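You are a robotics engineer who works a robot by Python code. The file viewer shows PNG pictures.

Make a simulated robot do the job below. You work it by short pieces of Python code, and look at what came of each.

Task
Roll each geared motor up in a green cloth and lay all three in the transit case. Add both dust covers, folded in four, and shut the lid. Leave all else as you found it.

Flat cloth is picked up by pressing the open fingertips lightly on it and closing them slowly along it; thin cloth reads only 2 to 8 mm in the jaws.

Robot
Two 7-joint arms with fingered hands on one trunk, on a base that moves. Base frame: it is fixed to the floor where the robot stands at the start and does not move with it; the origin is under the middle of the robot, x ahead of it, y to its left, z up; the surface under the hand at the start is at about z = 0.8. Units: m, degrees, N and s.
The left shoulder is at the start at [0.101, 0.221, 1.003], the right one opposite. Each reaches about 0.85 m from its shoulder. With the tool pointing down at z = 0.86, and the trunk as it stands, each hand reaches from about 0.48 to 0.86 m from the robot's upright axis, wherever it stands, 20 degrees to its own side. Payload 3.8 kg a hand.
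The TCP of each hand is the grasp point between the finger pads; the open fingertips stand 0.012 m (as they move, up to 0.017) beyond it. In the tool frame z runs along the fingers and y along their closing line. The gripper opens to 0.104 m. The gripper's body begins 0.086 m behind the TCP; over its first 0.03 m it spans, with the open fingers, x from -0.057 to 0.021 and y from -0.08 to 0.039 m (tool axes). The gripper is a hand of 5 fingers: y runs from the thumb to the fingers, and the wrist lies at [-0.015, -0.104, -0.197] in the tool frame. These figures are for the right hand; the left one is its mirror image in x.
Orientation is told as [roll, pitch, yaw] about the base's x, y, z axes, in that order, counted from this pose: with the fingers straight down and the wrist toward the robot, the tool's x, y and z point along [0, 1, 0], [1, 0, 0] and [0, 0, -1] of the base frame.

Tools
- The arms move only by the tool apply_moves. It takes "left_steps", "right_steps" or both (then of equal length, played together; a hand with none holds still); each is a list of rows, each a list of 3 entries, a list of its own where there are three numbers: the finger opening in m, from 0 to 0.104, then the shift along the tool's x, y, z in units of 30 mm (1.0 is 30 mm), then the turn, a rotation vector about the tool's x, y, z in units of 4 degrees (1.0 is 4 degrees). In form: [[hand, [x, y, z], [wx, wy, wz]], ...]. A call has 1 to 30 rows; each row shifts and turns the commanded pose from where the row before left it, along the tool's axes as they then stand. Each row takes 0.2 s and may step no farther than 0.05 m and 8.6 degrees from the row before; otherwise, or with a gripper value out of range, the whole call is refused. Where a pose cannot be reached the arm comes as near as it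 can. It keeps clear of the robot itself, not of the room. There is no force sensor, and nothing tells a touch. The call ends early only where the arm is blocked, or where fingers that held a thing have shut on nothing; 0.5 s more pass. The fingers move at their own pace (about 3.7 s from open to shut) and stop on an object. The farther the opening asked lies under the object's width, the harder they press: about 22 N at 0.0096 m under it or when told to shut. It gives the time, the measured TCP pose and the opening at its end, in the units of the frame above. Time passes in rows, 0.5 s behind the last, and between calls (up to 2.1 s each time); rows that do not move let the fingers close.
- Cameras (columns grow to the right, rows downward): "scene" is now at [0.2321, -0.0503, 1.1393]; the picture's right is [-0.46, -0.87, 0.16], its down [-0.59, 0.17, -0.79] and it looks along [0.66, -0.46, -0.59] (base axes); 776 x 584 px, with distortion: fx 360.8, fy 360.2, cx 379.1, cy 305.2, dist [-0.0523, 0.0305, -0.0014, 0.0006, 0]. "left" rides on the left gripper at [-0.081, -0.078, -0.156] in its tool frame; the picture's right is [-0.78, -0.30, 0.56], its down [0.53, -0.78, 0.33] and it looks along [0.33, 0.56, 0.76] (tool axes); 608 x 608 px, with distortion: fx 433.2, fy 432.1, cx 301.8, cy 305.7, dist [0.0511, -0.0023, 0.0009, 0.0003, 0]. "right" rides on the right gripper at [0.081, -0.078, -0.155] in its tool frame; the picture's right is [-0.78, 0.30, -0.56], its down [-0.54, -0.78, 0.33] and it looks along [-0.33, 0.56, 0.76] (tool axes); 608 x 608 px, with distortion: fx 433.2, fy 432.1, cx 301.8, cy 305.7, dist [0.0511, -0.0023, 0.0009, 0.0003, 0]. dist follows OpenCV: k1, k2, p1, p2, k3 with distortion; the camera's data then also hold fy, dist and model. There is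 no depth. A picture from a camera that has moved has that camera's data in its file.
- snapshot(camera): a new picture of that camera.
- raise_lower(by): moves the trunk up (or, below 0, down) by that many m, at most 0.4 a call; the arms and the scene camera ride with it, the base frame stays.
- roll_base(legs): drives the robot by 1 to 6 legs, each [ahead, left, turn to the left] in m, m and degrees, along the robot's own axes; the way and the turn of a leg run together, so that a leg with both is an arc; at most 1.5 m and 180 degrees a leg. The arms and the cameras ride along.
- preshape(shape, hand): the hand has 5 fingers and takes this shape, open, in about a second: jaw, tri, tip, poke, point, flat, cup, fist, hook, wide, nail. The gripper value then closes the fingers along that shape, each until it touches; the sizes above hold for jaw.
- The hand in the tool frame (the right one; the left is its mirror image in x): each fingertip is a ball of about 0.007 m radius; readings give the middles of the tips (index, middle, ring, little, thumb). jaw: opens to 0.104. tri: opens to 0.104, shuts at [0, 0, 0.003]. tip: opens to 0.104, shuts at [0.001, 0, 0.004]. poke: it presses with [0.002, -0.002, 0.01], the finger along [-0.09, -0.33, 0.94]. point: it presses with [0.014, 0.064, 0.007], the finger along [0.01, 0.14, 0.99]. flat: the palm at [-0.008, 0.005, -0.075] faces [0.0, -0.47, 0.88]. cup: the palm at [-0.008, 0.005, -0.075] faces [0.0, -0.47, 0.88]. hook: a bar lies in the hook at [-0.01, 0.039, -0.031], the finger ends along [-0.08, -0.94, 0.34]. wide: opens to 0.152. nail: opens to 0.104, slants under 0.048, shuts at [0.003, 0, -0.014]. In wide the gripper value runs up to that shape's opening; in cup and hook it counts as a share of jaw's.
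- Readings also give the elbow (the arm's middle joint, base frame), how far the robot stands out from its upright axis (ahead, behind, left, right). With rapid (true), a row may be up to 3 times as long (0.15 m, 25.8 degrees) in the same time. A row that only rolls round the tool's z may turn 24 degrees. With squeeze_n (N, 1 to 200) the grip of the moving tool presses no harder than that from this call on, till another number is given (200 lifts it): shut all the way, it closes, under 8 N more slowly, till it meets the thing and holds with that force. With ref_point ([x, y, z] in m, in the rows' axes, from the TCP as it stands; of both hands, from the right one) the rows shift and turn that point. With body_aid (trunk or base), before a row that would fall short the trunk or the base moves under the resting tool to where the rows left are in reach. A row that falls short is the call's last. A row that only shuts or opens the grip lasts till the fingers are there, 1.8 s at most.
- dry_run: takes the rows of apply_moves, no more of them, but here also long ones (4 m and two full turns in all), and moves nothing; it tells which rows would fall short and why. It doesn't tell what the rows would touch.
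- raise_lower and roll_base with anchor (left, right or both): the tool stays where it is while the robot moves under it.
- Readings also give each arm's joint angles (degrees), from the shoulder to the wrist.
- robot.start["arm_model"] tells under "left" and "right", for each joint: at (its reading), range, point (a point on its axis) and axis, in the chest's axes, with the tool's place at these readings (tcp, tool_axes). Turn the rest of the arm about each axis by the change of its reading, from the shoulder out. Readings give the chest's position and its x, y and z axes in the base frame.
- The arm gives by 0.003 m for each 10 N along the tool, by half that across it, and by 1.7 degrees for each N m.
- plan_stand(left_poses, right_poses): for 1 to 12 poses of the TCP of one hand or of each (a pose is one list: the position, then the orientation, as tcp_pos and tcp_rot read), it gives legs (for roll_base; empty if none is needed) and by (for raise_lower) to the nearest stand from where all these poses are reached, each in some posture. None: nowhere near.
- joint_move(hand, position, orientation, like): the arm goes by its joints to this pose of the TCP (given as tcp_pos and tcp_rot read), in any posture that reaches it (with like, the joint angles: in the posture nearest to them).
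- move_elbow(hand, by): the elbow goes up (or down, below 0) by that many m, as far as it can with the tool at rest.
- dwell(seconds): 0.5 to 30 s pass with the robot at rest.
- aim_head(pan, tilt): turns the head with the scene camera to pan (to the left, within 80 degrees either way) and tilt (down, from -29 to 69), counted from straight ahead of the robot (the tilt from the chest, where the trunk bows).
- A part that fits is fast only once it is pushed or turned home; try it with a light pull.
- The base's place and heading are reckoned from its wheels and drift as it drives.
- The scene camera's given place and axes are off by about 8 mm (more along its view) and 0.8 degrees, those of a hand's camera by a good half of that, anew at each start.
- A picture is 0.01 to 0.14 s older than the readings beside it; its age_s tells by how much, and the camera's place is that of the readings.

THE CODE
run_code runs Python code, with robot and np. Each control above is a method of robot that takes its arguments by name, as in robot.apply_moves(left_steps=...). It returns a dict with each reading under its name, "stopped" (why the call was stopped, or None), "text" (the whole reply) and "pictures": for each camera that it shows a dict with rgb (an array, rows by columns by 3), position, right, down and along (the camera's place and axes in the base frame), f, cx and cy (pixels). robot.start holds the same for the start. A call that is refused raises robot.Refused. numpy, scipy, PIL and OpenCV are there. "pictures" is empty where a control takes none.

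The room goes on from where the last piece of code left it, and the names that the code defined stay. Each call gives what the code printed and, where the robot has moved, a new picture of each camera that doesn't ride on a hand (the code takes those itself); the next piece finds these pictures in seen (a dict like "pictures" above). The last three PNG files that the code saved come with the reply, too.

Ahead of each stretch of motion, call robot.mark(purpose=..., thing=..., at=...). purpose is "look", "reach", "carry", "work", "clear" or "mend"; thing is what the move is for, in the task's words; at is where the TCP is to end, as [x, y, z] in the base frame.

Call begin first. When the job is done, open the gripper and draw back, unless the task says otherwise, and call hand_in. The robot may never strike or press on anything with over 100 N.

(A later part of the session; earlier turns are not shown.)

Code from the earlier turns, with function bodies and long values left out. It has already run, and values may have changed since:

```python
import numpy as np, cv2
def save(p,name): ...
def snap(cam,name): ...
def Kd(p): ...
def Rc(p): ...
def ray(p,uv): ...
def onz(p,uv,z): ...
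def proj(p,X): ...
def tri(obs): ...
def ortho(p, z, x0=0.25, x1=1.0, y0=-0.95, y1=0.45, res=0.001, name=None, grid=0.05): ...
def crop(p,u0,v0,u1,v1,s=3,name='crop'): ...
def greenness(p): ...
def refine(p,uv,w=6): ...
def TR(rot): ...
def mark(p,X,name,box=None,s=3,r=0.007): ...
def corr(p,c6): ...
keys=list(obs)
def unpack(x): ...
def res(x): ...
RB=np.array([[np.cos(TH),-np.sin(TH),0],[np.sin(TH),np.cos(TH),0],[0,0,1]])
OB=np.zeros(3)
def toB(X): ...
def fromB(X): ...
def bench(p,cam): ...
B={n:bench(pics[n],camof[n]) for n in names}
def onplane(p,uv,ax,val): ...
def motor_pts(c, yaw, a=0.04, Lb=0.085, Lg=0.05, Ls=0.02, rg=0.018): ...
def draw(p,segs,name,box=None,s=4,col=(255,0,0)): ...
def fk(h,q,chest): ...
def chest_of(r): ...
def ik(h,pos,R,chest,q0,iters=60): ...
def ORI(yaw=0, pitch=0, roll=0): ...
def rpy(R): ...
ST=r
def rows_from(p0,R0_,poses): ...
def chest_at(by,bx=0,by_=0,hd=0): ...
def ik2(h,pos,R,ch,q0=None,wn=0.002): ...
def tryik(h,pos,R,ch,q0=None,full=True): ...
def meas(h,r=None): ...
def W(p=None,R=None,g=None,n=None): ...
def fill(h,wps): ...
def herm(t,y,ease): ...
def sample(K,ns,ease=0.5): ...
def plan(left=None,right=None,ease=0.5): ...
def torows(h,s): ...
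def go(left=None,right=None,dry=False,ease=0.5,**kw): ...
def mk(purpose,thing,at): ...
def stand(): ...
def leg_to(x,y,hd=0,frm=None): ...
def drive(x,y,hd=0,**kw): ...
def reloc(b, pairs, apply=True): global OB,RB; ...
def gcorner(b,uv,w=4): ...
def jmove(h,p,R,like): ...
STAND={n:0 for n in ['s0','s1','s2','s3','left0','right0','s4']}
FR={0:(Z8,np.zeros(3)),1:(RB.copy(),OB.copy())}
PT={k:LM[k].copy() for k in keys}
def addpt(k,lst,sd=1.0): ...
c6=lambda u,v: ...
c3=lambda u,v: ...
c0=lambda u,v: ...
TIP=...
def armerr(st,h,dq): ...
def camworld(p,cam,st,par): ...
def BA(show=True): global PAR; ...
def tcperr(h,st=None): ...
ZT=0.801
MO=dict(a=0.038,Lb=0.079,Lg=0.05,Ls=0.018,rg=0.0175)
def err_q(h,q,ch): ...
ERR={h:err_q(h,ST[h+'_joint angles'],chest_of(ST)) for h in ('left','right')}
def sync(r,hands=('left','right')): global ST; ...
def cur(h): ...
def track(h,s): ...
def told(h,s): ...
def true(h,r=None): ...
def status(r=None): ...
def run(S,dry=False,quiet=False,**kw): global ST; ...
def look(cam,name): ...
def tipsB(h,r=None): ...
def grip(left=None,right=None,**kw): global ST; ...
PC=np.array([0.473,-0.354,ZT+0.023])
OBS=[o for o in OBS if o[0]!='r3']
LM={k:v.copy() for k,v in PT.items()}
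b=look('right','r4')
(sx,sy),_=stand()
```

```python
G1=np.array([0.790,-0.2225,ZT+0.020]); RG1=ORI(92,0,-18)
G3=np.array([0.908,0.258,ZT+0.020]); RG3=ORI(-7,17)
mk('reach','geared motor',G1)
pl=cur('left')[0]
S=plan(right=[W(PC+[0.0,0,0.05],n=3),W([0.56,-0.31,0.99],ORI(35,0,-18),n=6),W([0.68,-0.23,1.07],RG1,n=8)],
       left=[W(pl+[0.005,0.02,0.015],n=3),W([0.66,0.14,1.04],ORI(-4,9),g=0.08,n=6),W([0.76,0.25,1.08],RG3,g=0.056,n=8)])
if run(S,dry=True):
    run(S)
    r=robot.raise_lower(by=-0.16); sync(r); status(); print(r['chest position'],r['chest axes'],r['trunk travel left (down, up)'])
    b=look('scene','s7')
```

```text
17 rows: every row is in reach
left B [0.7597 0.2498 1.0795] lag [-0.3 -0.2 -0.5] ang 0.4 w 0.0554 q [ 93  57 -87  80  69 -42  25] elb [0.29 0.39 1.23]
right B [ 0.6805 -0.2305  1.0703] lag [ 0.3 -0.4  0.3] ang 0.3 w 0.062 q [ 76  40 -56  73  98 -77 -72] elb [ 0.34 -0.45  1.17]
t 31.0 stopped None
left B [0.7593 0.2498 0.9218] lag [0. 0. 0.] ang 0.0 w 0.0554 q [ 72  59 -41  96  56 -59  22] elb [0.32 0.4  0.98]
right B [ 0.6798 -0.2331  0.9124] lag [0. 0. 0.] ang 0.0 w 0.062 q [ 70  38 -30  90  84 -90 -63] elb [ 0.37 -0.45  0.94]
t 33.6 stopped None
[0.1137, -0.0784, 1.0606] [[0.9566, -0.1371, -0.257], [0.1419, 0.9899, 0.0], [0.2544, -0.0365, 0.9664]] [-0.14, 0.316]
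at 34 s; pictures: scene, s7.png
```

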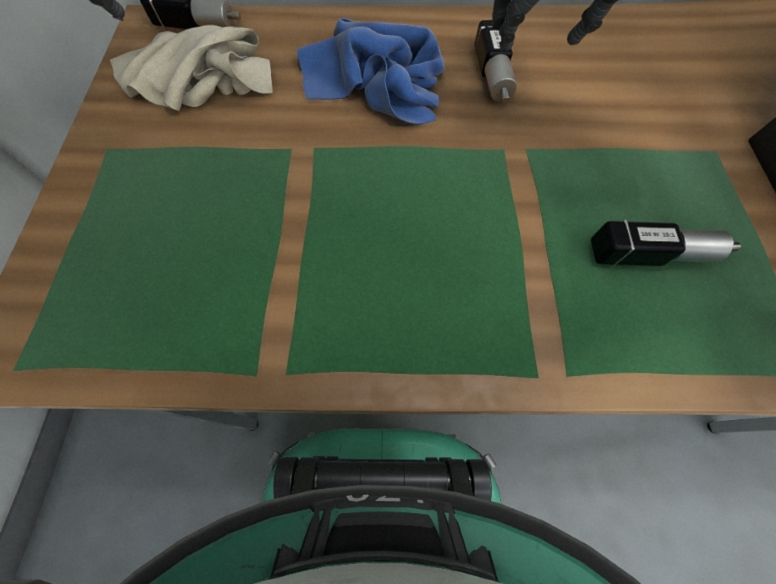

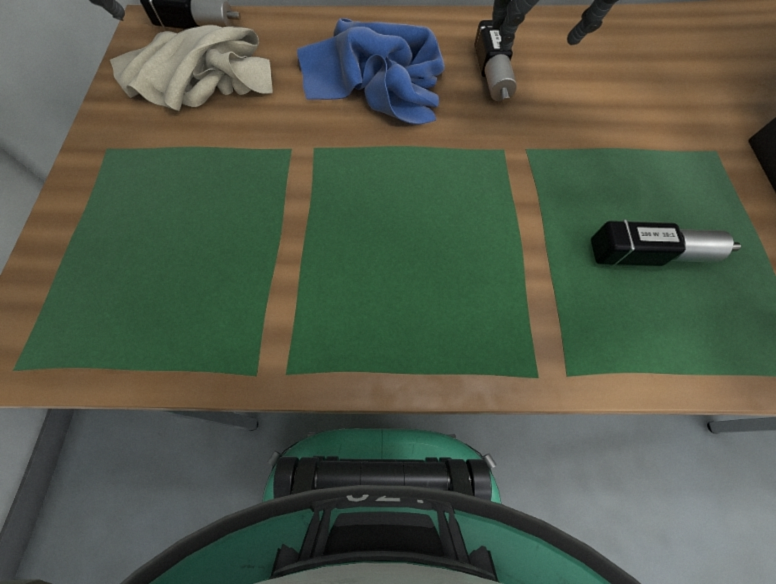

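```python
b=B['s7']
for k in keys:
    u0=proj(b,LM[k])
    if 8<u0[0]<768:
        u=refine(b,u0,6); print(k,(u-u0).round(1),end=' '); 
        if np.abs(u-u0).max()>1e-3: OBS.append(('s7',k,u,.8))
bl=look('left','l5'); br=look('right','r5')
draw(bl,motor_pts((0.917,0.317),np.radians(-97),**MO),'d0',None,2)
draw(br,motor_pts((0.85,-0.2205),np.radians(182),**MO),'d1',None,1)
draw(b,motor_pts((0.85,-0.2205),np.radians(182),**MO)+motor_pts((0.917,0.317),np.radians(-97),**MO),'d2',(100,0,560,130),3)
```

```text
Afl [0.4 0.3] Afr [-0.   0.3] Bfl [-0.1  0.3] Bfr [-0.3  0.3] Cfl [-0.3  0.4] Cfr [-0.4  0.1] Cnl [-0.3  0.6] Bnr [-0.   0.6] Bnl [-0.1  0.3] Anr [-0.   0.3] Anl [-0.3  0.4]
at 34 s; pictures: d0.png, d1.png, d2.png
```

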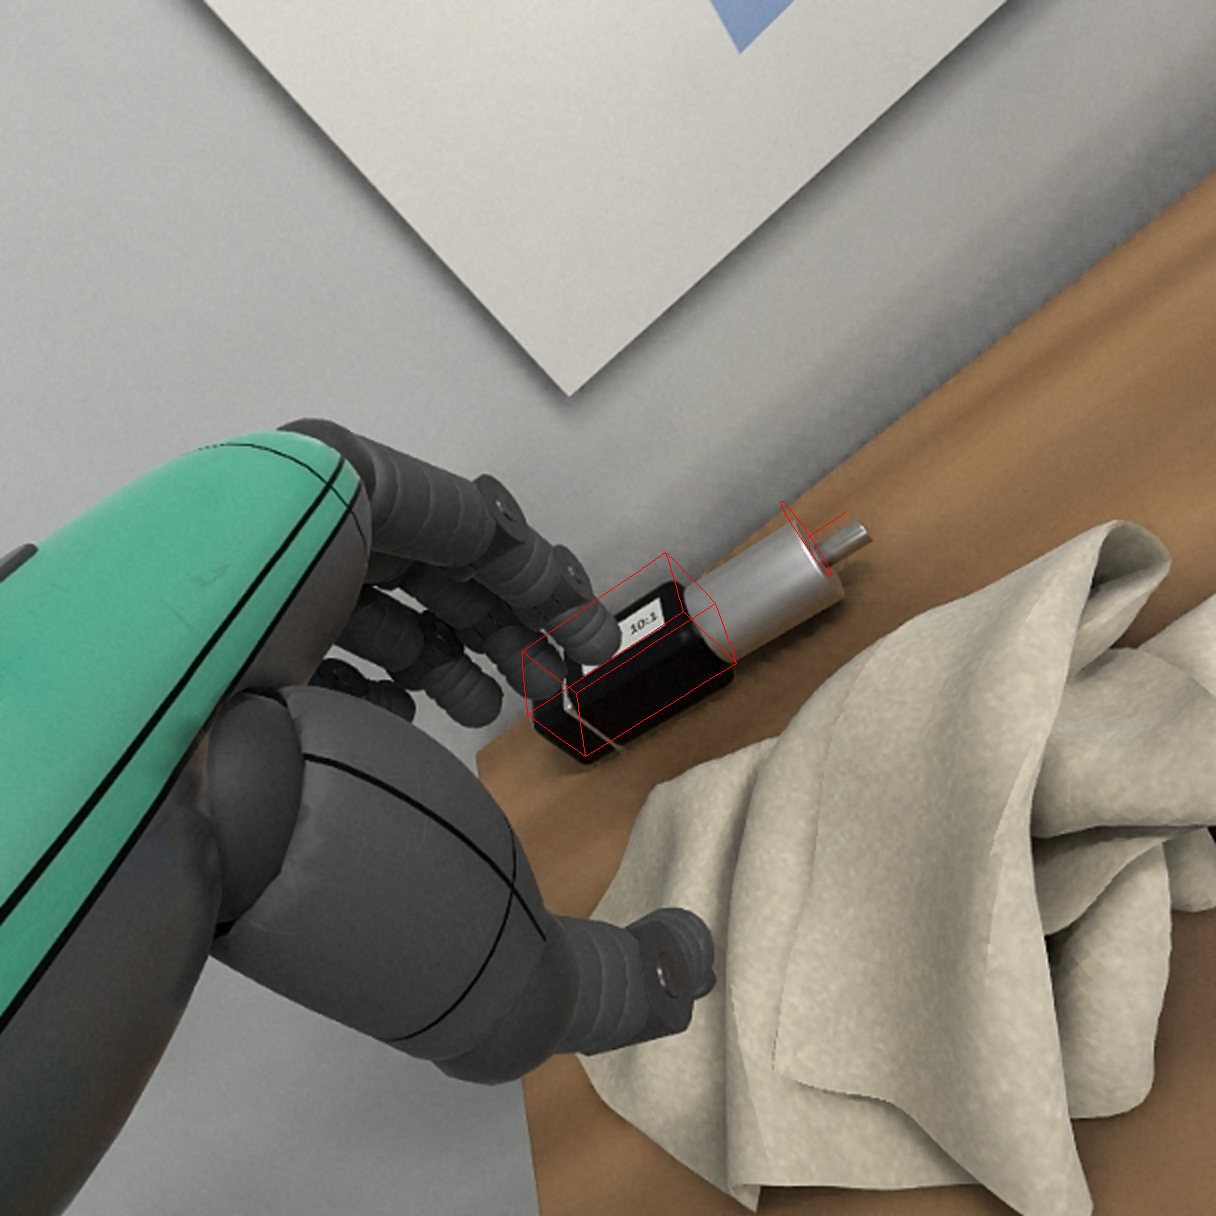

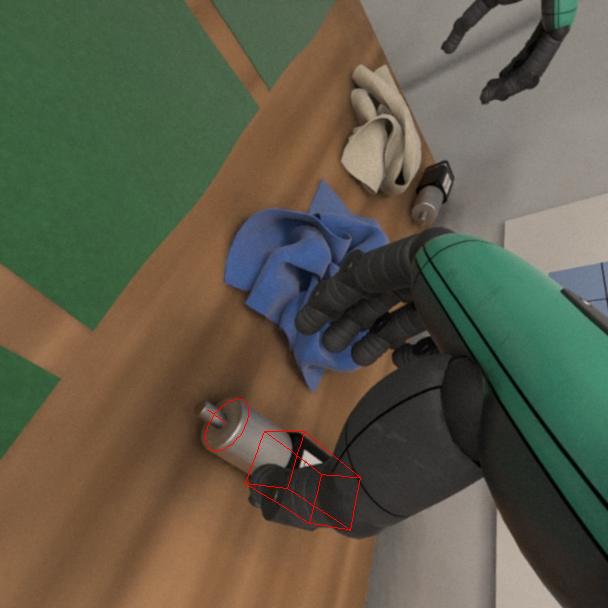

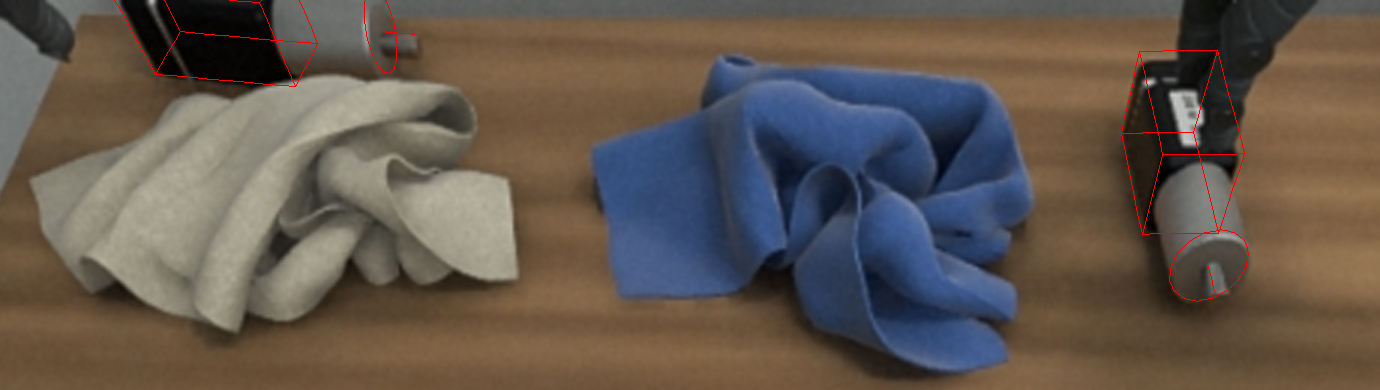

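```python
for k in ('Cfl','Bfr','Bfl','Afr'):
    u0=proj(br,LM[k]); u=refine(br,u0,5); print(k,(u-u0).round(1)); OBS.append(('r5',k,u,.8))
OBS+=[('l5','pbl',np.array([284.2,197.8]),.8),('r5','pbl',gcorner(br,(505,222)),1.0)]
addpt('m3tip',[('l5',(431.8,265.3)),('left0',(170+770/6-.4,70+164/6-.4)),('s7',(100+417/3-.3,45/3-.3)),('s0',(755/6-.4,170+316/6-.4)),('r5',(423.5,218))],.8)
addpt('m3l',[('l5',(331.8,312.3)),('left0',(170+391/6-.4,70+332/6-.4)),('s0',(407/6-.4,170+248/6-.4))],.8)
addpt('tfl',[('l5',(238.5,376.5)),('left0',(170+62/6-.4,70+597/6-.4)),('s5',(190+131/7-.4,140+207/7-.4)),('s7',(126,5.3))],1.2)
TIP+=[('r5','left',4,(448.5,46.5),1.2),('r5','left',0,(488,93.5),1.2),('l5','left',0,(297.5,320),2),('l5','left',2,(237,350),2),('r5','right',0,(309,321),2),('r5','right',1,(335,339),2),('r5','right',2,(365,353),2)]
s=BA(); LM={k:v.copy() for k,v in PT.items()}
for k in ('m3tip','m3l','tfl','pbl'): print(k,PT[k].round(4))
for h in ('left','right'): ERR[h]=err_q(h,ST[h+'_joint angles'],chest_of(ST)); print(tcperr(h))
bl=look('left','l6'); draw(bl,motor_pts((0.917,0.317),np.radians(-97),**MO),'d0',(220,220,460,420),4); mark(bl,tipsB('left'),'m0',(150,250,400,550),3)
```

```text
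Cfl [-2.4  0.6]
Bfr [-2.3  0.7]
Bfl [-1.5  0.8]
Afr [-1.7  1.1]
cost 28.5877964185761 z [0.80208522] maxres 2.60259749304031
scene [ 0.0006  0.0024 -0.0115] [-0.51 -0.52 -0.57]
left [-0.0002  0.0007  0.0078] [ 0.09  0.04 -0.29]
right [-0.0002 -0.0025 -0.0005] [0.21 0.21 1.  ]
dq left [-0.14 -0.26 -0.31  0.06  0.05  0.21  0.14]
dq right [ 0.02 -0.34  0.35  0.55  0.12 -0.21  0.24]
{'st1': array([-0.0007,  0.0003,  0.    ])}
m3tip [0.882  0.1665 0.824 ]
m3l [0.8938 0.2459 0.8368]
tfl [0.945  0.3703 0.803 ]
pbl [0.9665 0.2221 0.9016]
(array([-9.96793274e-05, -4.25322277e-03, -3.51410936e-03]), array([-0.21505146,  0.226891  , -0.36312431]))
(array([-0.00184289,  0.00419985,  0.00392433]), array([ 0.3376643 , -0.2744324 ,  0.47443363]))
at 34 s; pictures: l6.png, d0.png, m0.png
```

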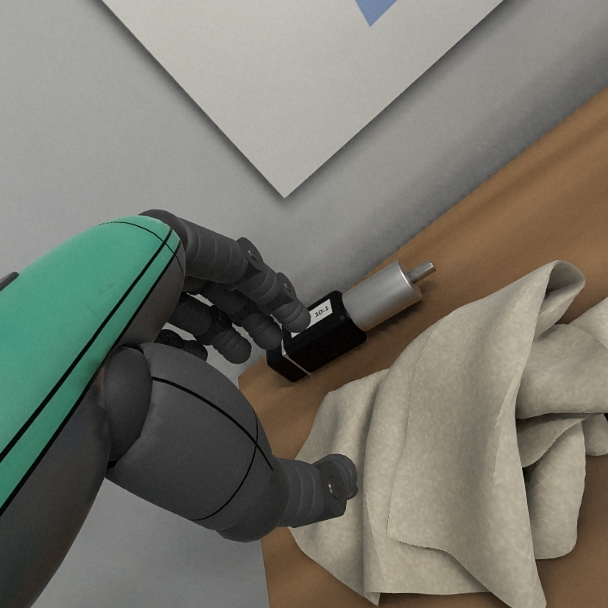

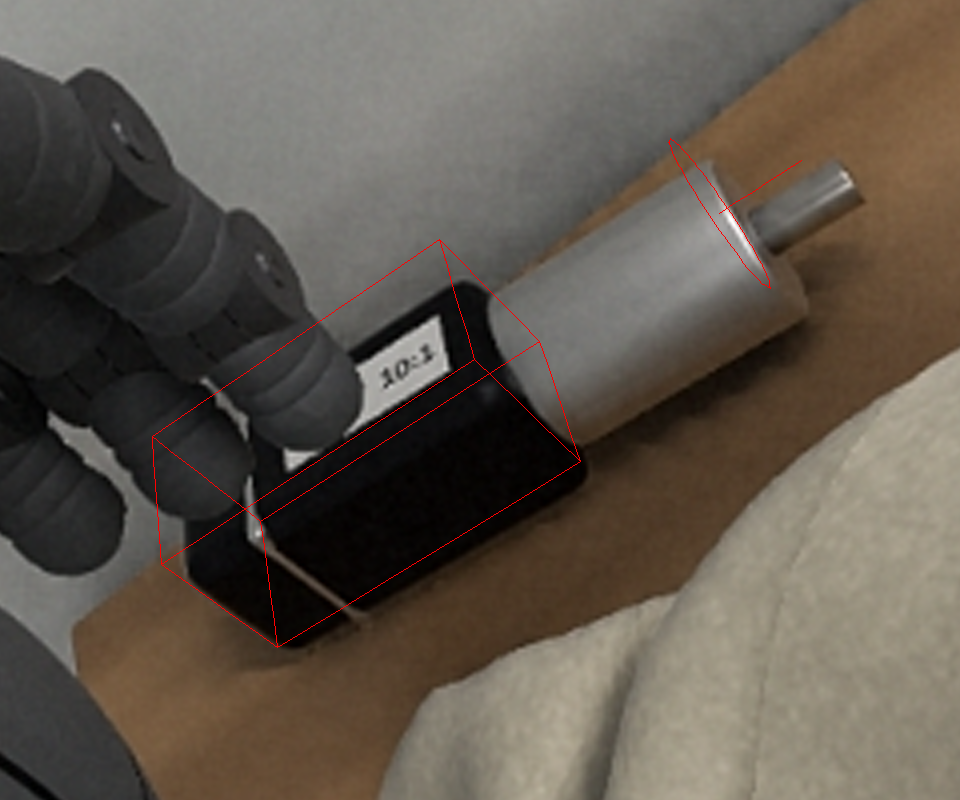

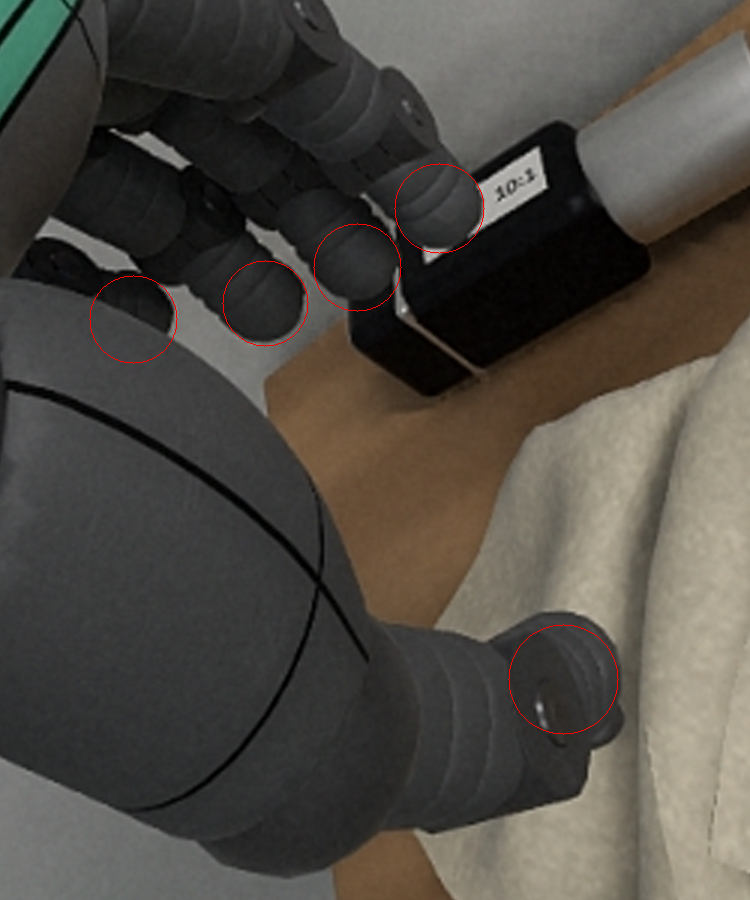

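```python
ZT=0.8005
MO=dict(a=0.037,Lb=0.079,Lg=0.05,Ls=0.02,rg=0.0175)
draw(bl,motor_pts((0.913,0.314),np.radians(-101),**MO),'d0',(220,220,460,420),4)
G3=np.array([0.9015,0.256,ZT+0.023]); RG3=ORI(-11,14)
G1=np.array([0.792,-0.2228,ZT+0.020])
mk('reach','geared motor',G3)
S=plan(left=[W(G3+[-0.025,0,0.072],RG3,g=0.056,n=5),W(G3+[0,0,0.036],n=4)],right=[W(G1+[-0.02,0,0.06],g=0.06,n=5),W(G1+[0,0,0.03],n=4)])
if run(S,dry=True): run(S)
bl=look('left','l7'); br=look('right','r7')
draw(bl,motor_pts((0.913,0.314),np.radians(-101),**MO),'d1',None,1)
draw(br,motor_pts((0.85,-0.2205),np.radians(182),**MO),'d2',None,1)
```

```text
9 rows: every row is in reach
left B [0.9023 0.2556 0.8574] lag [ 0.8 -0.3 -2.1] ang 0.4 w 0.0554 q [ 90  26 -43  32  62 -48 -18] elb [0.43 0.27 1.  ]
right B [ 0.7929 -0.2226  0.8481] lag [ 0.7  0.3 -2.4] ang 0.2 w 0.062 q [ 83  21 -36  49  77 -84 -85] elb [ 0.43 -0.37  0.97]
t 35.7 stopped None
at 36 s; pictures: scene, r7.png, d1.png, d2.png
```

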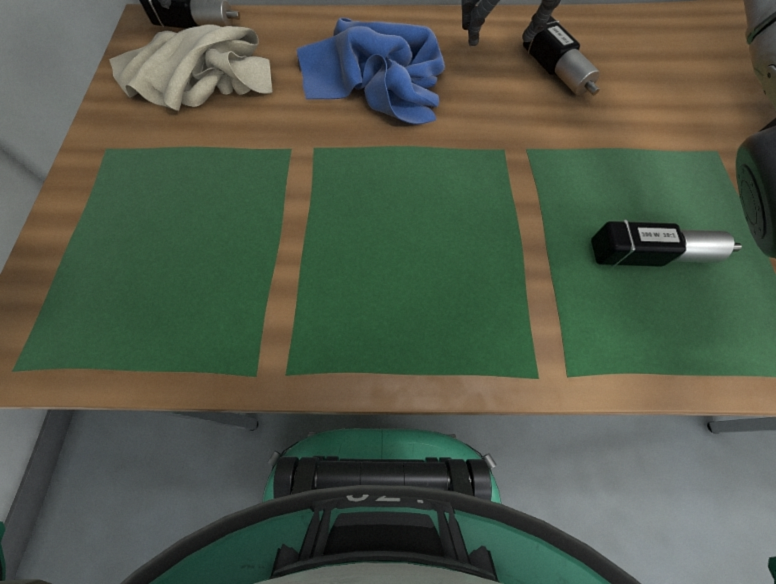

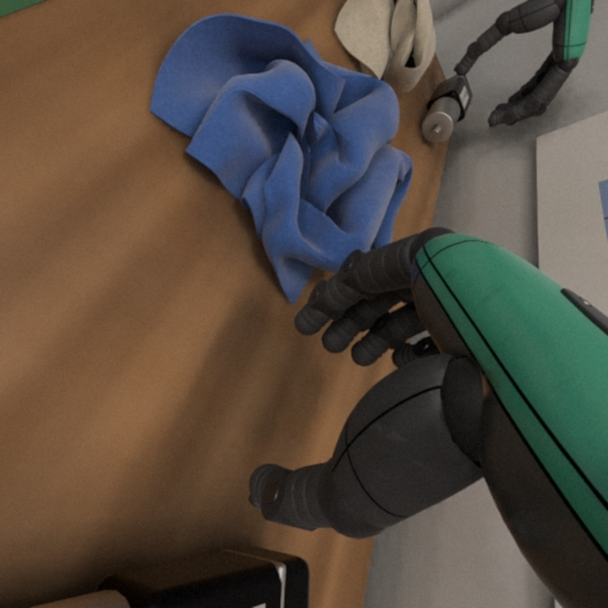

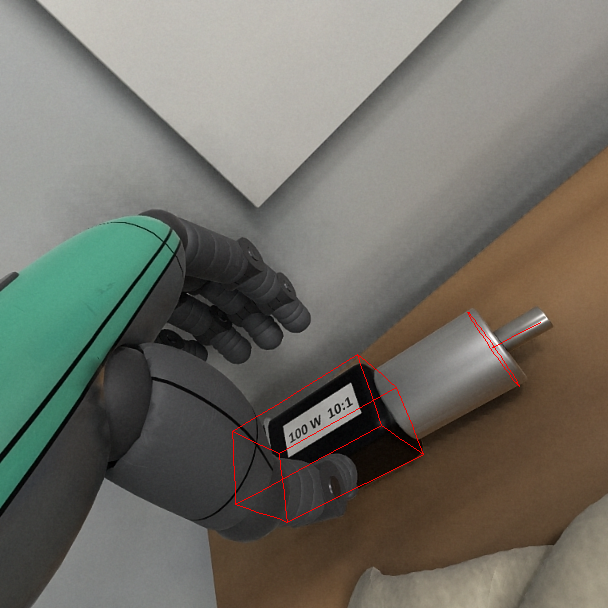

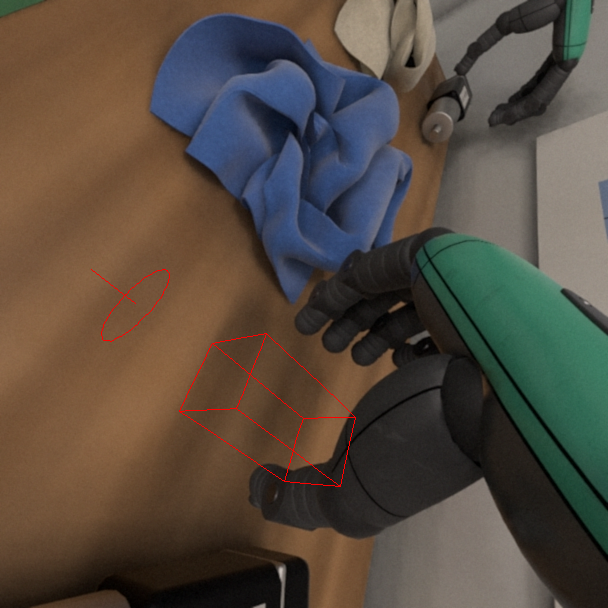

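```python
b=look('scene','s8')
print(onz(b,[(549,31),(556,26),(574,41),(565,45)],ZT+0.037),onz(b,(595,90),ZT+0.0185))
crop(b,490,0,640,120,6,'c1')
print([ (p.round(3)) for p,R,g in S['right']])
```

```text
[[ 0.81659908 -0.29746973  0.8375    ]
 [ 0.82809765 -0.30949242  0.8375    ]
 [ 0.79421948 -0.32869172  0.8375    ]
 [ 0.78543681 -0.31443278  0.8375    ]] [ 0.7197438  -0.35197637  0.819     ]
[array([ 0.694, -0.231,  0.908]), array([ 0.715, -0.229,  0.902]), array([ 0.738, -0.226,  0.895]), array([ 0.759, -0.224,  0.888]), array([ 0.772, -0.223,  0.881]), array([ 0.779, -0.223,  0.873]), array([ 0.785, -0.223,  0.864]), array([ 0.789, -0.223,  0.856]), array([ 0.792, -0.223,  0.85 ])]
at 36 s; pictures: s8.png, c1.png
```

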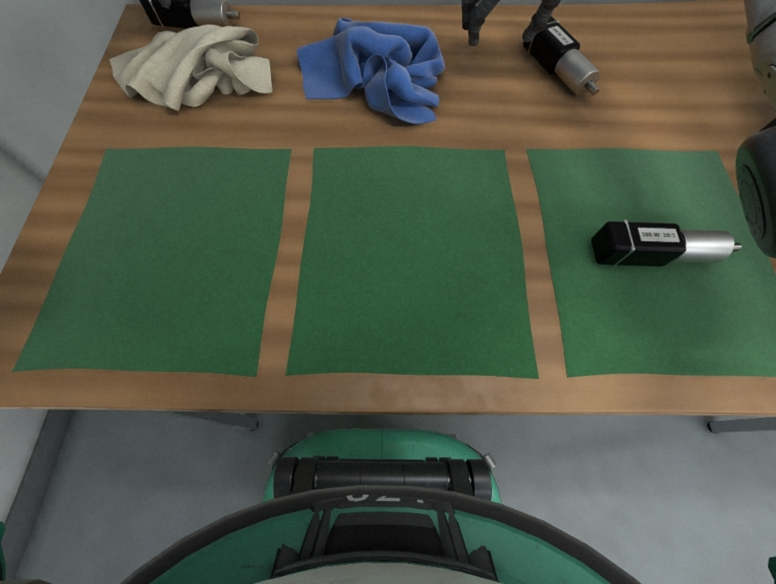

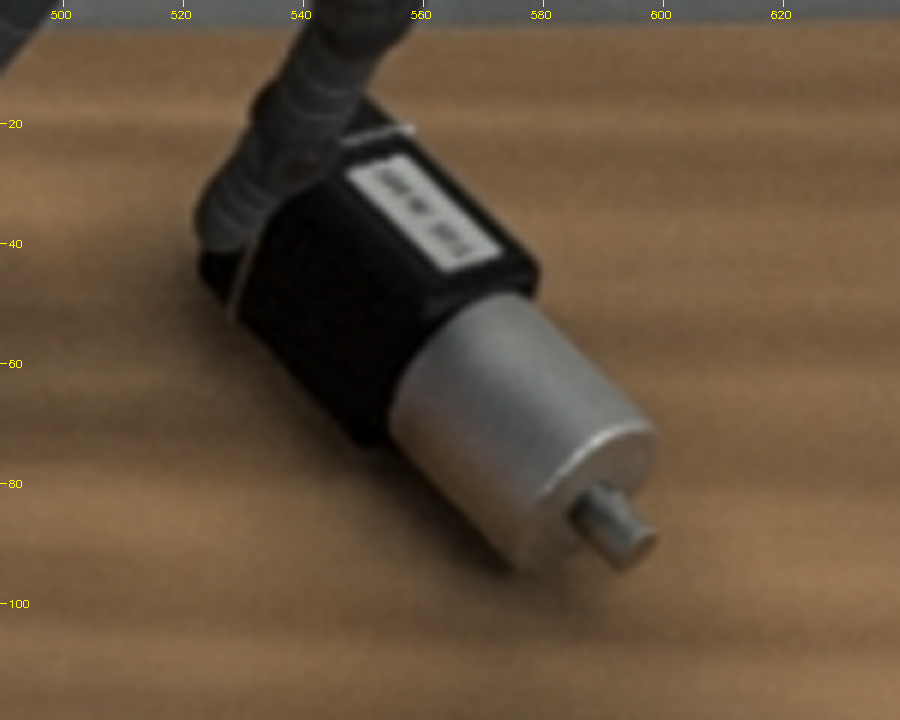

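```python
lab=onz(b,[(547.2,27.5),(557,24.7),(573.5,42),(563.7,45)],ZT+0.037); c=lab.mean(0); tip=onz(b,(595,90.5),ZT+0.0185)
u=(tip-c)[:2]; u/=np.linalg.norm(u); ya=np.degrees(np.arctan2(u[1],u[0])); print(c,tip,ya)
rear1=c[:2]-u*0.048
G1=np.r_[c[:2]+u*0.012,ZT+0.020]; RG1=ORI(ya+270,0,-20)
ch=chest_of(ST); chB=(toB(ch[0]),RB.T@ch[1]); print(tryik('right',G1,RG1,chB,ST['right_joint angles']))
mk('mend','geared motor',G1)
pr=cur('right')[0]
S=plan(left=[W(G3+[0,0,0.026],n=3),W(G3+[0,0,0.008],n=4),W(G3,n=4)],right=[W(pr+[0,-0.012,0.026],g=0.066,n=3),W(G1+[0,0.008,0.055],RG1,n=4),W(G1+[0,0,0.03],n=4)])
print(track('right',S['right'])[-1][0].round())
if run(S,dry=True): run(S)
bl=look('left','l8'); br=look('right','r8')
draw(bl,motor_pts((0.913,0.314),np.radians(-101),**MO),'d1',None,1)
draw(br,motor_pts(rear1,np.radians(ya),**MO),'d2',None,1)
```

```text
[ 0.80829807 -0.31197569  0.8375    ] [ 0.71874531 -0.35175394  0.819     ] -156.04978720922307
NO  m  9 q[  97   18  -43   11   86  -93 -129] elb[ 0.45 -0.35  1.03]
[ 102.   16.  -39.    6.   80.  -97. -129.]
11 rows: right hand would fall short: row 6, 7 (row 6: the arm is stretched; short by 0.013 m and 3.0 degrees; the last pose is in reach with the trunk moved by -0.1 m; with body_aid the robot looks for a place from which the rows are in reach)
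at 36 s; pictures: scene, r8.png, d1.png, d2.png
```

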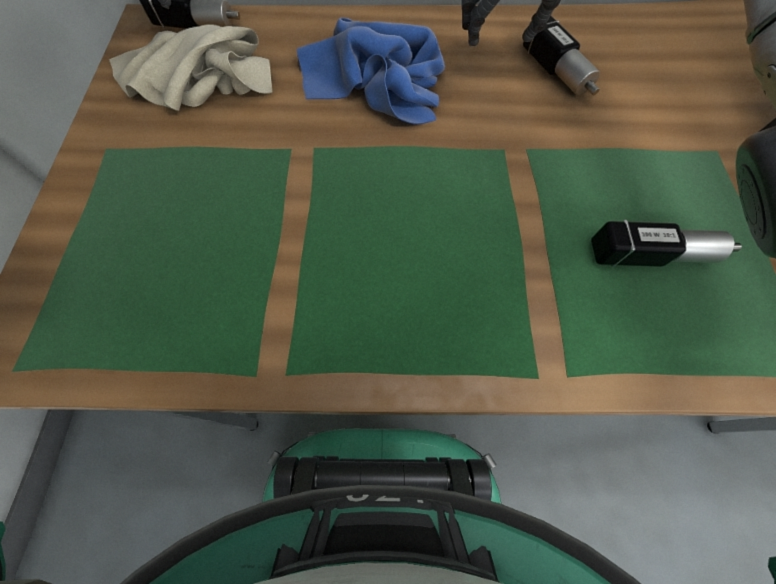

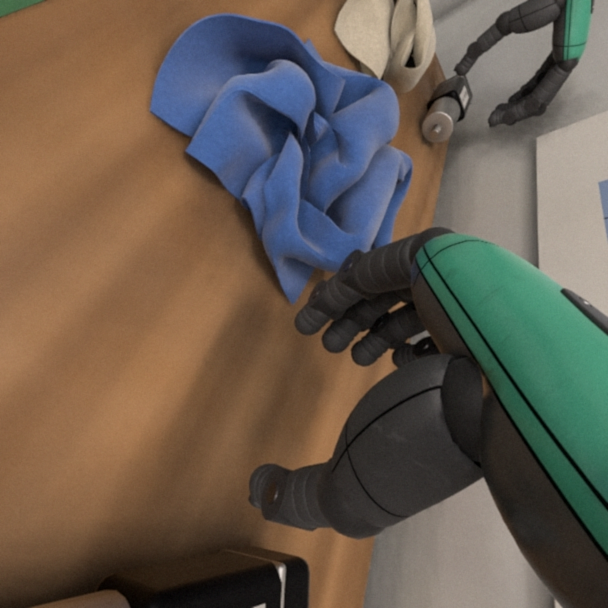

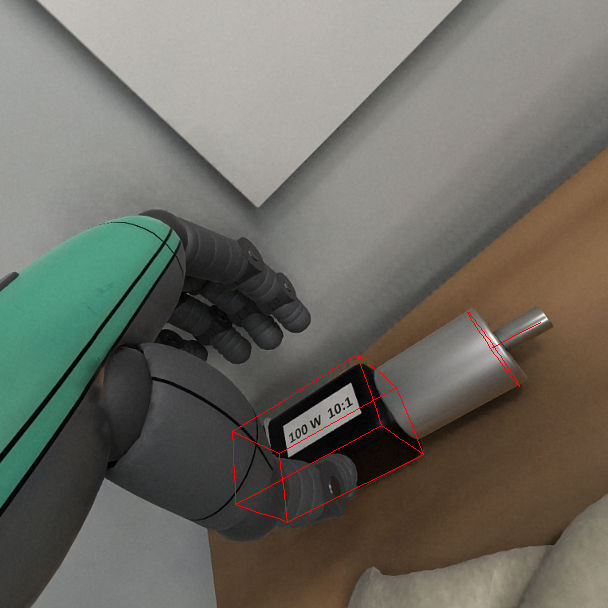

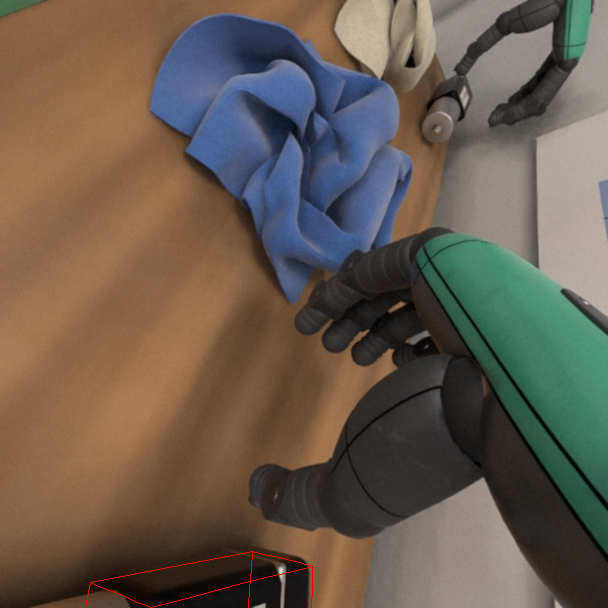

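```python
G1=np.r_[c[:2]+u*0.014,ZT+0.0185]
for yaw in (108,111,114):
    for roll in (-24,-28,-32):
        print(yaw,roll,tryik('right',G1,ORI(yaw,0,roll),chB,ST['right_joint angles']),'|',tryik('right',G1+[-.005,0,.05],ORI(yaw,0,roll),chB,ST['right_joint angles'],full=False))
```

```text
108 -24 OK  m 15 q[  94   21  -46   17   92  -89 -125] elb[ 0.44 -0.37  1.02] |  24
108 -28 OK  m 30 q[  88   28  -48   32   98  -85 -121] elb[ 0.43 -0.4   0.99] |  28
108 -32 OK  m 33 q[  84   32  -46   40   99  -82 -120] elb[ 0.41 -0.42  0.98] |  31
111 -24 NO  m 10 q[  96   18  -41   12   86  -91 -129] elb[ 0.45 -0.36  1.03] |  15
111 -28 OK  m 22 q[  91   25  -47   24   96  -88 -127] elb[ 0.43 -0.38  1.01] |  25
111 -32 OK  m 30 q[  86   30  -46   35   99  -85 -125] elb[ 0.42 -0.41  0.99] |  28
114 -24 NO  m  9 q[  96   18  -41   11   86  -92 -132] elb[ 0.45 -0.36  1.03] |   -
114 -28 OK  m 10 q[  95   20  -42   12   90  -91 -134] elb[ 0.44 -0.36  1.02] |  22
114 -32 OK  m 25 q[  89   26  -46   27   98  -88 -131] elb[ 0.43 -0.39  1.  ] |  25
at 36 s; pictures: none, as the robot has not moved
```

```python
RG1=ORI(111,0,-28)
mk('mend','geared motor',G1)
S=plan(left=[W(G3+[0,0,0.026],n=3),W(G3+[0,0,0.008],n=4),W(G3,n=4)],right=[W(pr+[-0.003,-0.012,0.026],g=0.066,n=3),W(G1+[-0.005,0.006,0.055],RG1,n=4),W(G1+[0,0,0.03],n=4)])
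if run(S,dry=True): run(S)
bl=look('left','l8'); br=look('right','r8')
draw(bl,motor_pts((0.913,0.314),np.radians(-101),**MO),'d1',None,1)
draw(br,motor_pts(rear1,np.radians(ya),**MO),'d2',None,1); print(tipsB('left').round(4))
```

```text
11 rows: every row is in reach
left B [0.9024 0.2558 0.8214] lag [ 0.8 -0.3 -2.1] ang 0.4 w 0.0554 q [ 88  24 -42  29  63 -45 -21] elb [0.43 0.26 0.99]
right B [ 0.796  -0.3183  0.8464] lag [ 0.2 -0.5 -2.6] ang 0.4 w 0.0683 q [  92   22  -32   22   82  -94 -126] elb [ 0.44 -0.38  1.01]
t 38.4 stopped None
[[0.9349 0.2435 0.8257]
 [0.9375 0.2601 0.8257]
 [0.941  0.2755 0.8299]
 [0.9446 0.2916 0.8424]
 [0.8691 0.2626 0.8097]]
at 38 s; pictures: scene, r8.png, d1.png, d2.png
```

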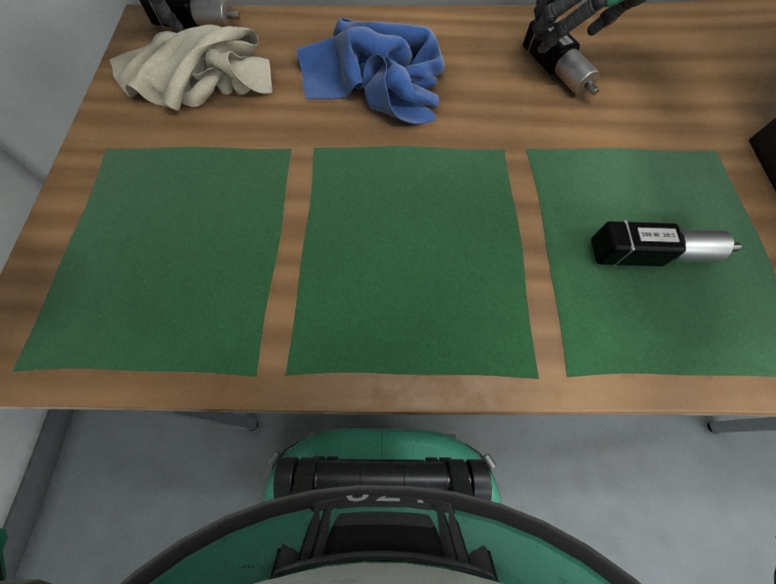

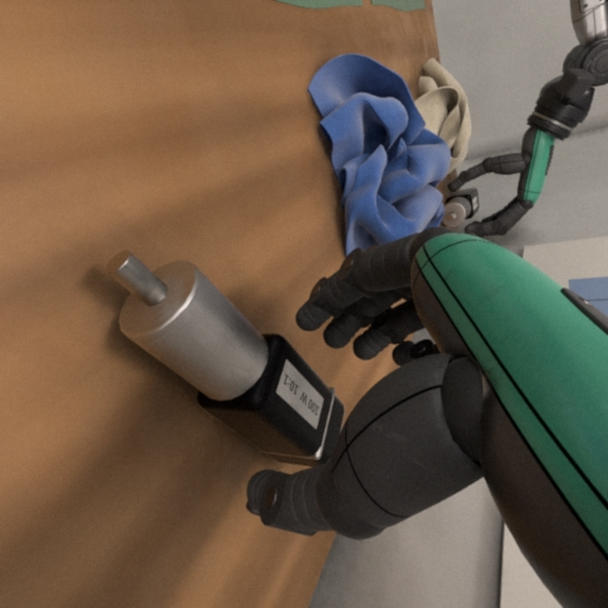

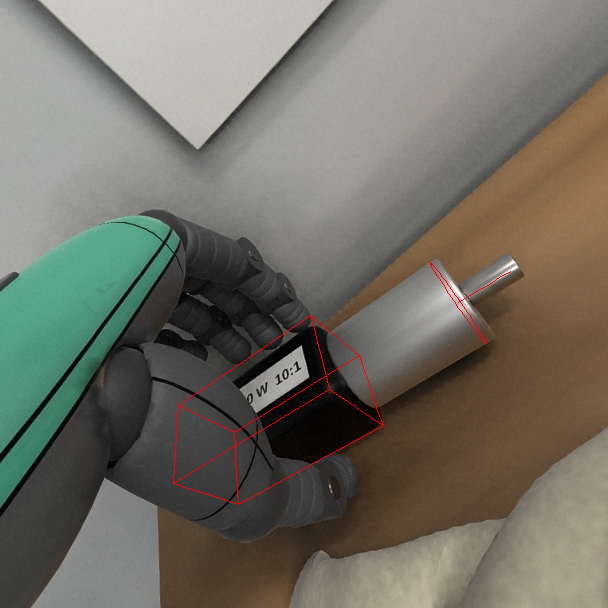

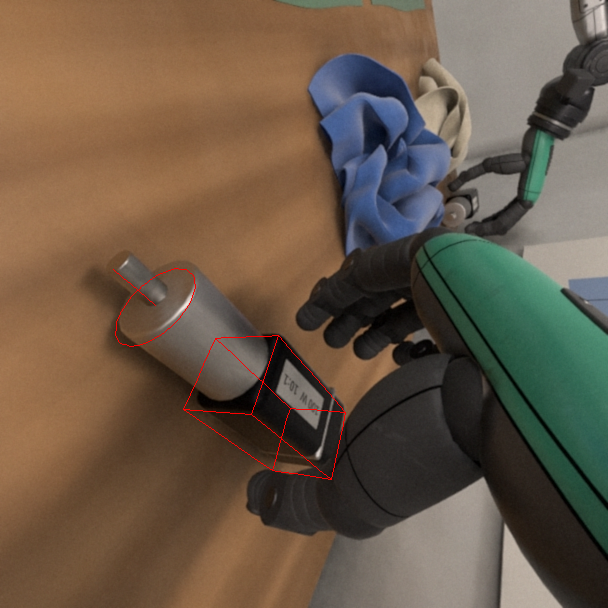

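```python
mk('reach','geared motor',G1)
go(right=[W(G1+[0,0,0.002],g=0.06,n=5)],left=[W(G3+[0,0,0.001],n=5)],quiet=True)
grip(left=0.02,right=0.02)
print(tipsB('left').round(4),tipsB('right').round(4))
if 0.022<ST['left_width']<0.042 and 0.022<ST['right_width']<0.042:
    mk('carry','geared motor',[0.473,0.19,ZT+0.025])
    S=plan(left=[W(G3+[-0.006,0,0.04],n=4),W([0.82,0.245,0.895],ORI(-6,14),n=5),W([0.70,0.23,0.89],ORI(0,14),n=6)],
           right=[W(G1+[-0.01,0,0.035],n=4),W([0.72,-0.28,0.875],ORI(85,0,-28),n=5),W([0.64,-0.24,0.88],ORI(45,0,-28),n=6)])
    if run(S,dry=True): run(S)
bl=look('left','l9'); br=look('right','r9')
```

```text
left B [0.9028 0.2558 0.8212] lag [ 1.2 -0.3 -3.3] ang 0.5 w 0.031 q [ 88  24 -42  29  63 -45 -21] elb [0.43 0.26 0.99]
right B [ 0.7963 -0.318   0.8177] lag [ 0.4 -0.4 -3.2] ang 0.5 w 0.0307 q [  91   21  -32   19   81  -92 -129] elb [ 0.44 -0.37  1.01]
t 42.1 stopped None
[[0.9245 0.2451 0.8232]
 [0.9277 0.2619 0.8234]
 [0.93   0.2779 0.8269]
 [0.9291 0.2947 0.838 ]
 [0.8796 0.2594 0.8126]] [[ 0.7846 -0.2985  0.8115]
 [ 0.7986 -0.2919  0.8193]
 [ 0.8104 -0.2877  0.8306]
 [ 0.8185 -0.2879  0.8467]
 [ 0.8065 -0.3398  0.8149]]
15 rows: every row is in reach
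left B [0.7016 0.2298 0.8879] lag [ 1.6 -0.2 -2.1] ang 0.3 w 0.03 q [ 65  66 -42 112  48 -64  40] elb [0.28 0.42 0.98]
right B [ 0.6414 -0.2401  0.8784] lag [ 1.3 -0.1 -1.6] ang 0.2 w 0.0297 q [ 55  45 -32 123  40 -84  -7] elb [ 0.32 -0.48  0.9 ]
t 45.7 stopped None
at 46 s; pictures: scene, l9.png, r9.png
```

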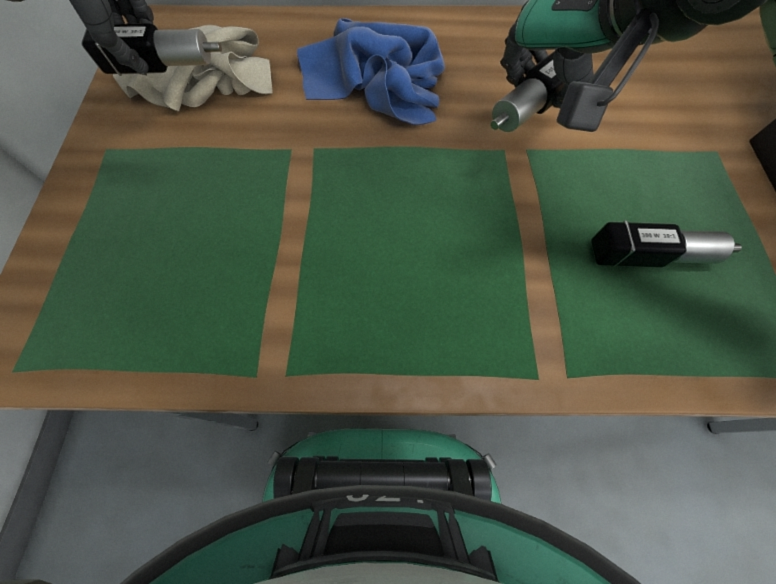

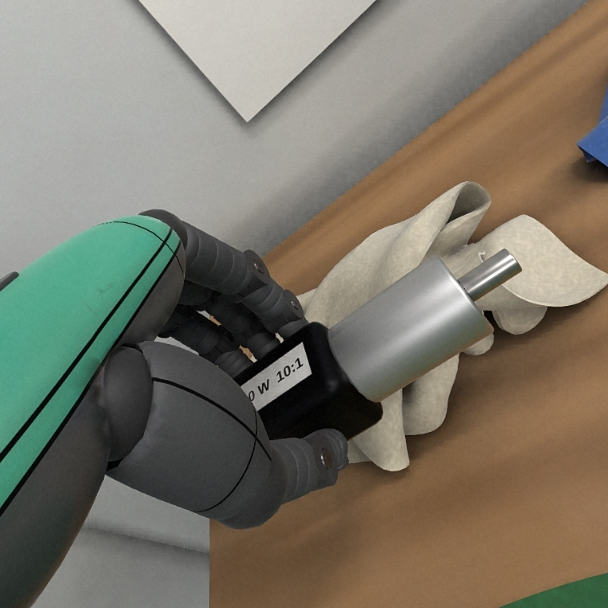

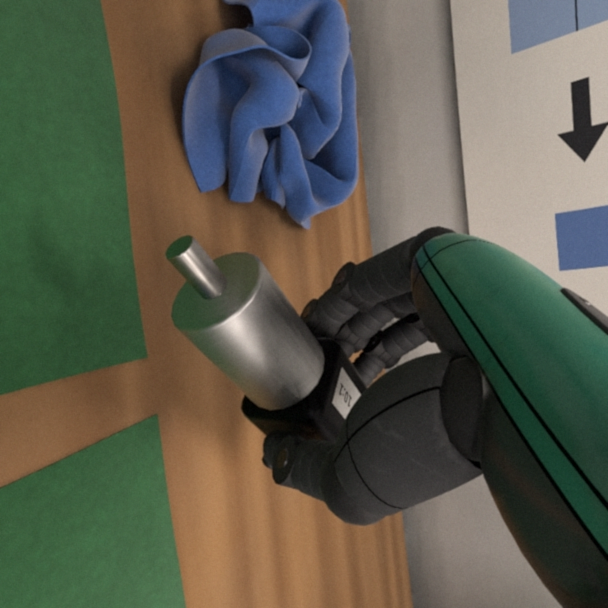

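```python
mk('carry','geared motor',[0.473,0.19,ZT+0.025])
r=robot.raise_lower(by=0.16); sync(r); status(); print(r['trunk travel left (down, up)'])
l1=leg_to(0.0,-0.02); l2=leg_to(-0.05,0.186,frm=(np.array([0.0,-0.02]),0))
r=robot.roll_base(legs=[l1,l2]); sync(r); print(stand()); status()
def newstand(): FR[max(FR)+1]=(RB.copy(),OB.copy())
b=look('scene','s9')
pairs=[]
for k in keys:
    u0=proj(b,LM[k])
    if 8<u0[0]<768 and 8<u0[1]<576:
        u=refine(b,u0,6); print(k,(u-u0).round(1),end=' '); pairs.append((k,u))
```

```text
left B [0.7029 0.2287 1.0466] lag [0. 0. 0.] ang 0.0 w 0.0294 q [ 48  48 -30  98  39 -68  28] elb [0.27 0.37 1.1 ]
right B [ 0.6417 -0.2393  1.037 ] lag [0. 0. 0.] ang 0.0 w 0.0297 q [ 47  40 -35 110  38 -79 -12] elb [ 0.29 -0.46  1.07]
t 48.2 stopped None
[-0.3, 0.156]
(array([-0.04814956,  0.18394871]), np.float64(0.43427776108186844))
left B [0.5743 0.476  1.0481] lag [0. 0. 0.] ang 0.0 w 0.0294 q [ 48  48 -30  98  39 -68  28] elb [0.14 0.61 1.1 ]
right B [0.5154 0.0075 1.0383] lag [0. 0. 0.] ang 0.0 w 0.029 q [ 48  40 -35 110  38 -79 -12] elb [ 0.16 -0.21  1.07]
t 51.4 stopped None
Afl [0.9 0.2] Afr [ 0.3 -0. ] Bfl [ 0.6 -0.3] Bfr [ 0.2 -0.4] Cfl [ 0.7 -0.3] Cfr [ 0.5 -0.6] Cnl [ 1.  -0.9] Bnr [ 0.8 -0.7] Bnl [ 1.3 -0.6] Anr [ 0.7 -0.6] Anl [ 1.  -0.2]
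at 51 s; pictures: scene, s9.png
```

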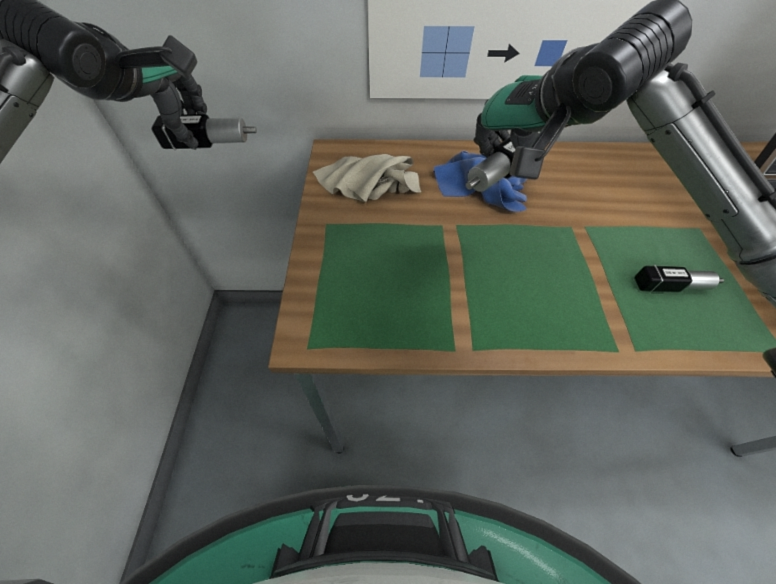

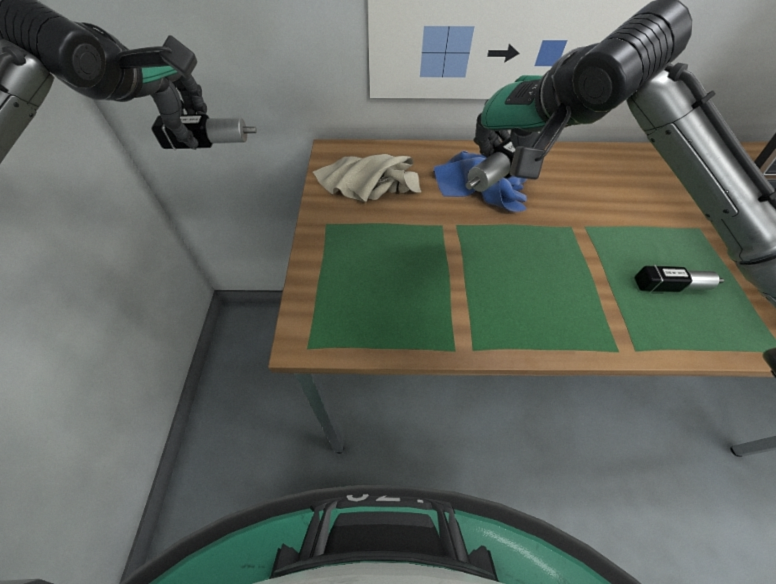

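```python
reloc(b,[(LM[k],u) for k,u in pairs]); newstand(); STAND['s9']=max(FR)
for k,u in pairs: OBS.append(('s9',k,u,.8))
PA=np.array([0.473,0.195,0.8232]); PB=np.array([0.473,-0.1005,0.8197])
RA=ORI(0,14); RPB=ORI(0,0,-28)
mk('carry','geared motor',PA)
S=plan(left=[W(PA+[0.02,0.06,0.08],RA,n=8),W(PA+[0,0,0.02],n=5)],right=[W(PB+[0.01,0.02,0.08],ORI(10,0,-28),n=8),W(PB+[0,0,0.02],RPB,n=5)])
if run(S,dry=True): run(S)
bl=look('left','l10'); br=look('right','r10'); b=look('scene','s10')
def shift(segs,d): return [(a+d,b+d) for a,b in segs]
sA=shift(motor_pts((0.473,0.255),np.radians(-90),**MO),np.array([0,0,0.022])); sB=shift(motor_pts((0.473,-0.1625),np.radians(90),**MO),np.array([0,0,0.022]))
draw(bl,sA,'d0',None,1); draw(br,sB,'d1',None,1); draw(b,sA+sB,'d2',(280,180,640,360),3)
```

```text
reloc mm [-0.6  2.3] deg -0.1 res [-0.2 -0.4  0.3 -0.2 -0.  -0.   0.3  0.  -0.2 -0.1 -0.2  0.1 -0.2  0.2
  0.   0.  -0.2  0.1  0.4  0.2  0.1  0. ]
13 rows: every row is in reach
left B [0.4731 0.1951 0.8426] lag [ 0.   0.1 -0.6] ang 0.2 w 0.0294 q [ 32  19 -56  99  -9 -71  61] elb [0.13 0.48 0.99]
right B [ 0.4731 -0.1006  0.8395] lag [ 0.   0.  -0.2] ang 0.3 w 0.029 q [ 25  39 -38 102   1 -78  30] elb [ 0.09 -0.21  1.01]
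t 55.1 stopped None
at 55 s; pictures: scene, d0.png, d1.png, d2.png
```

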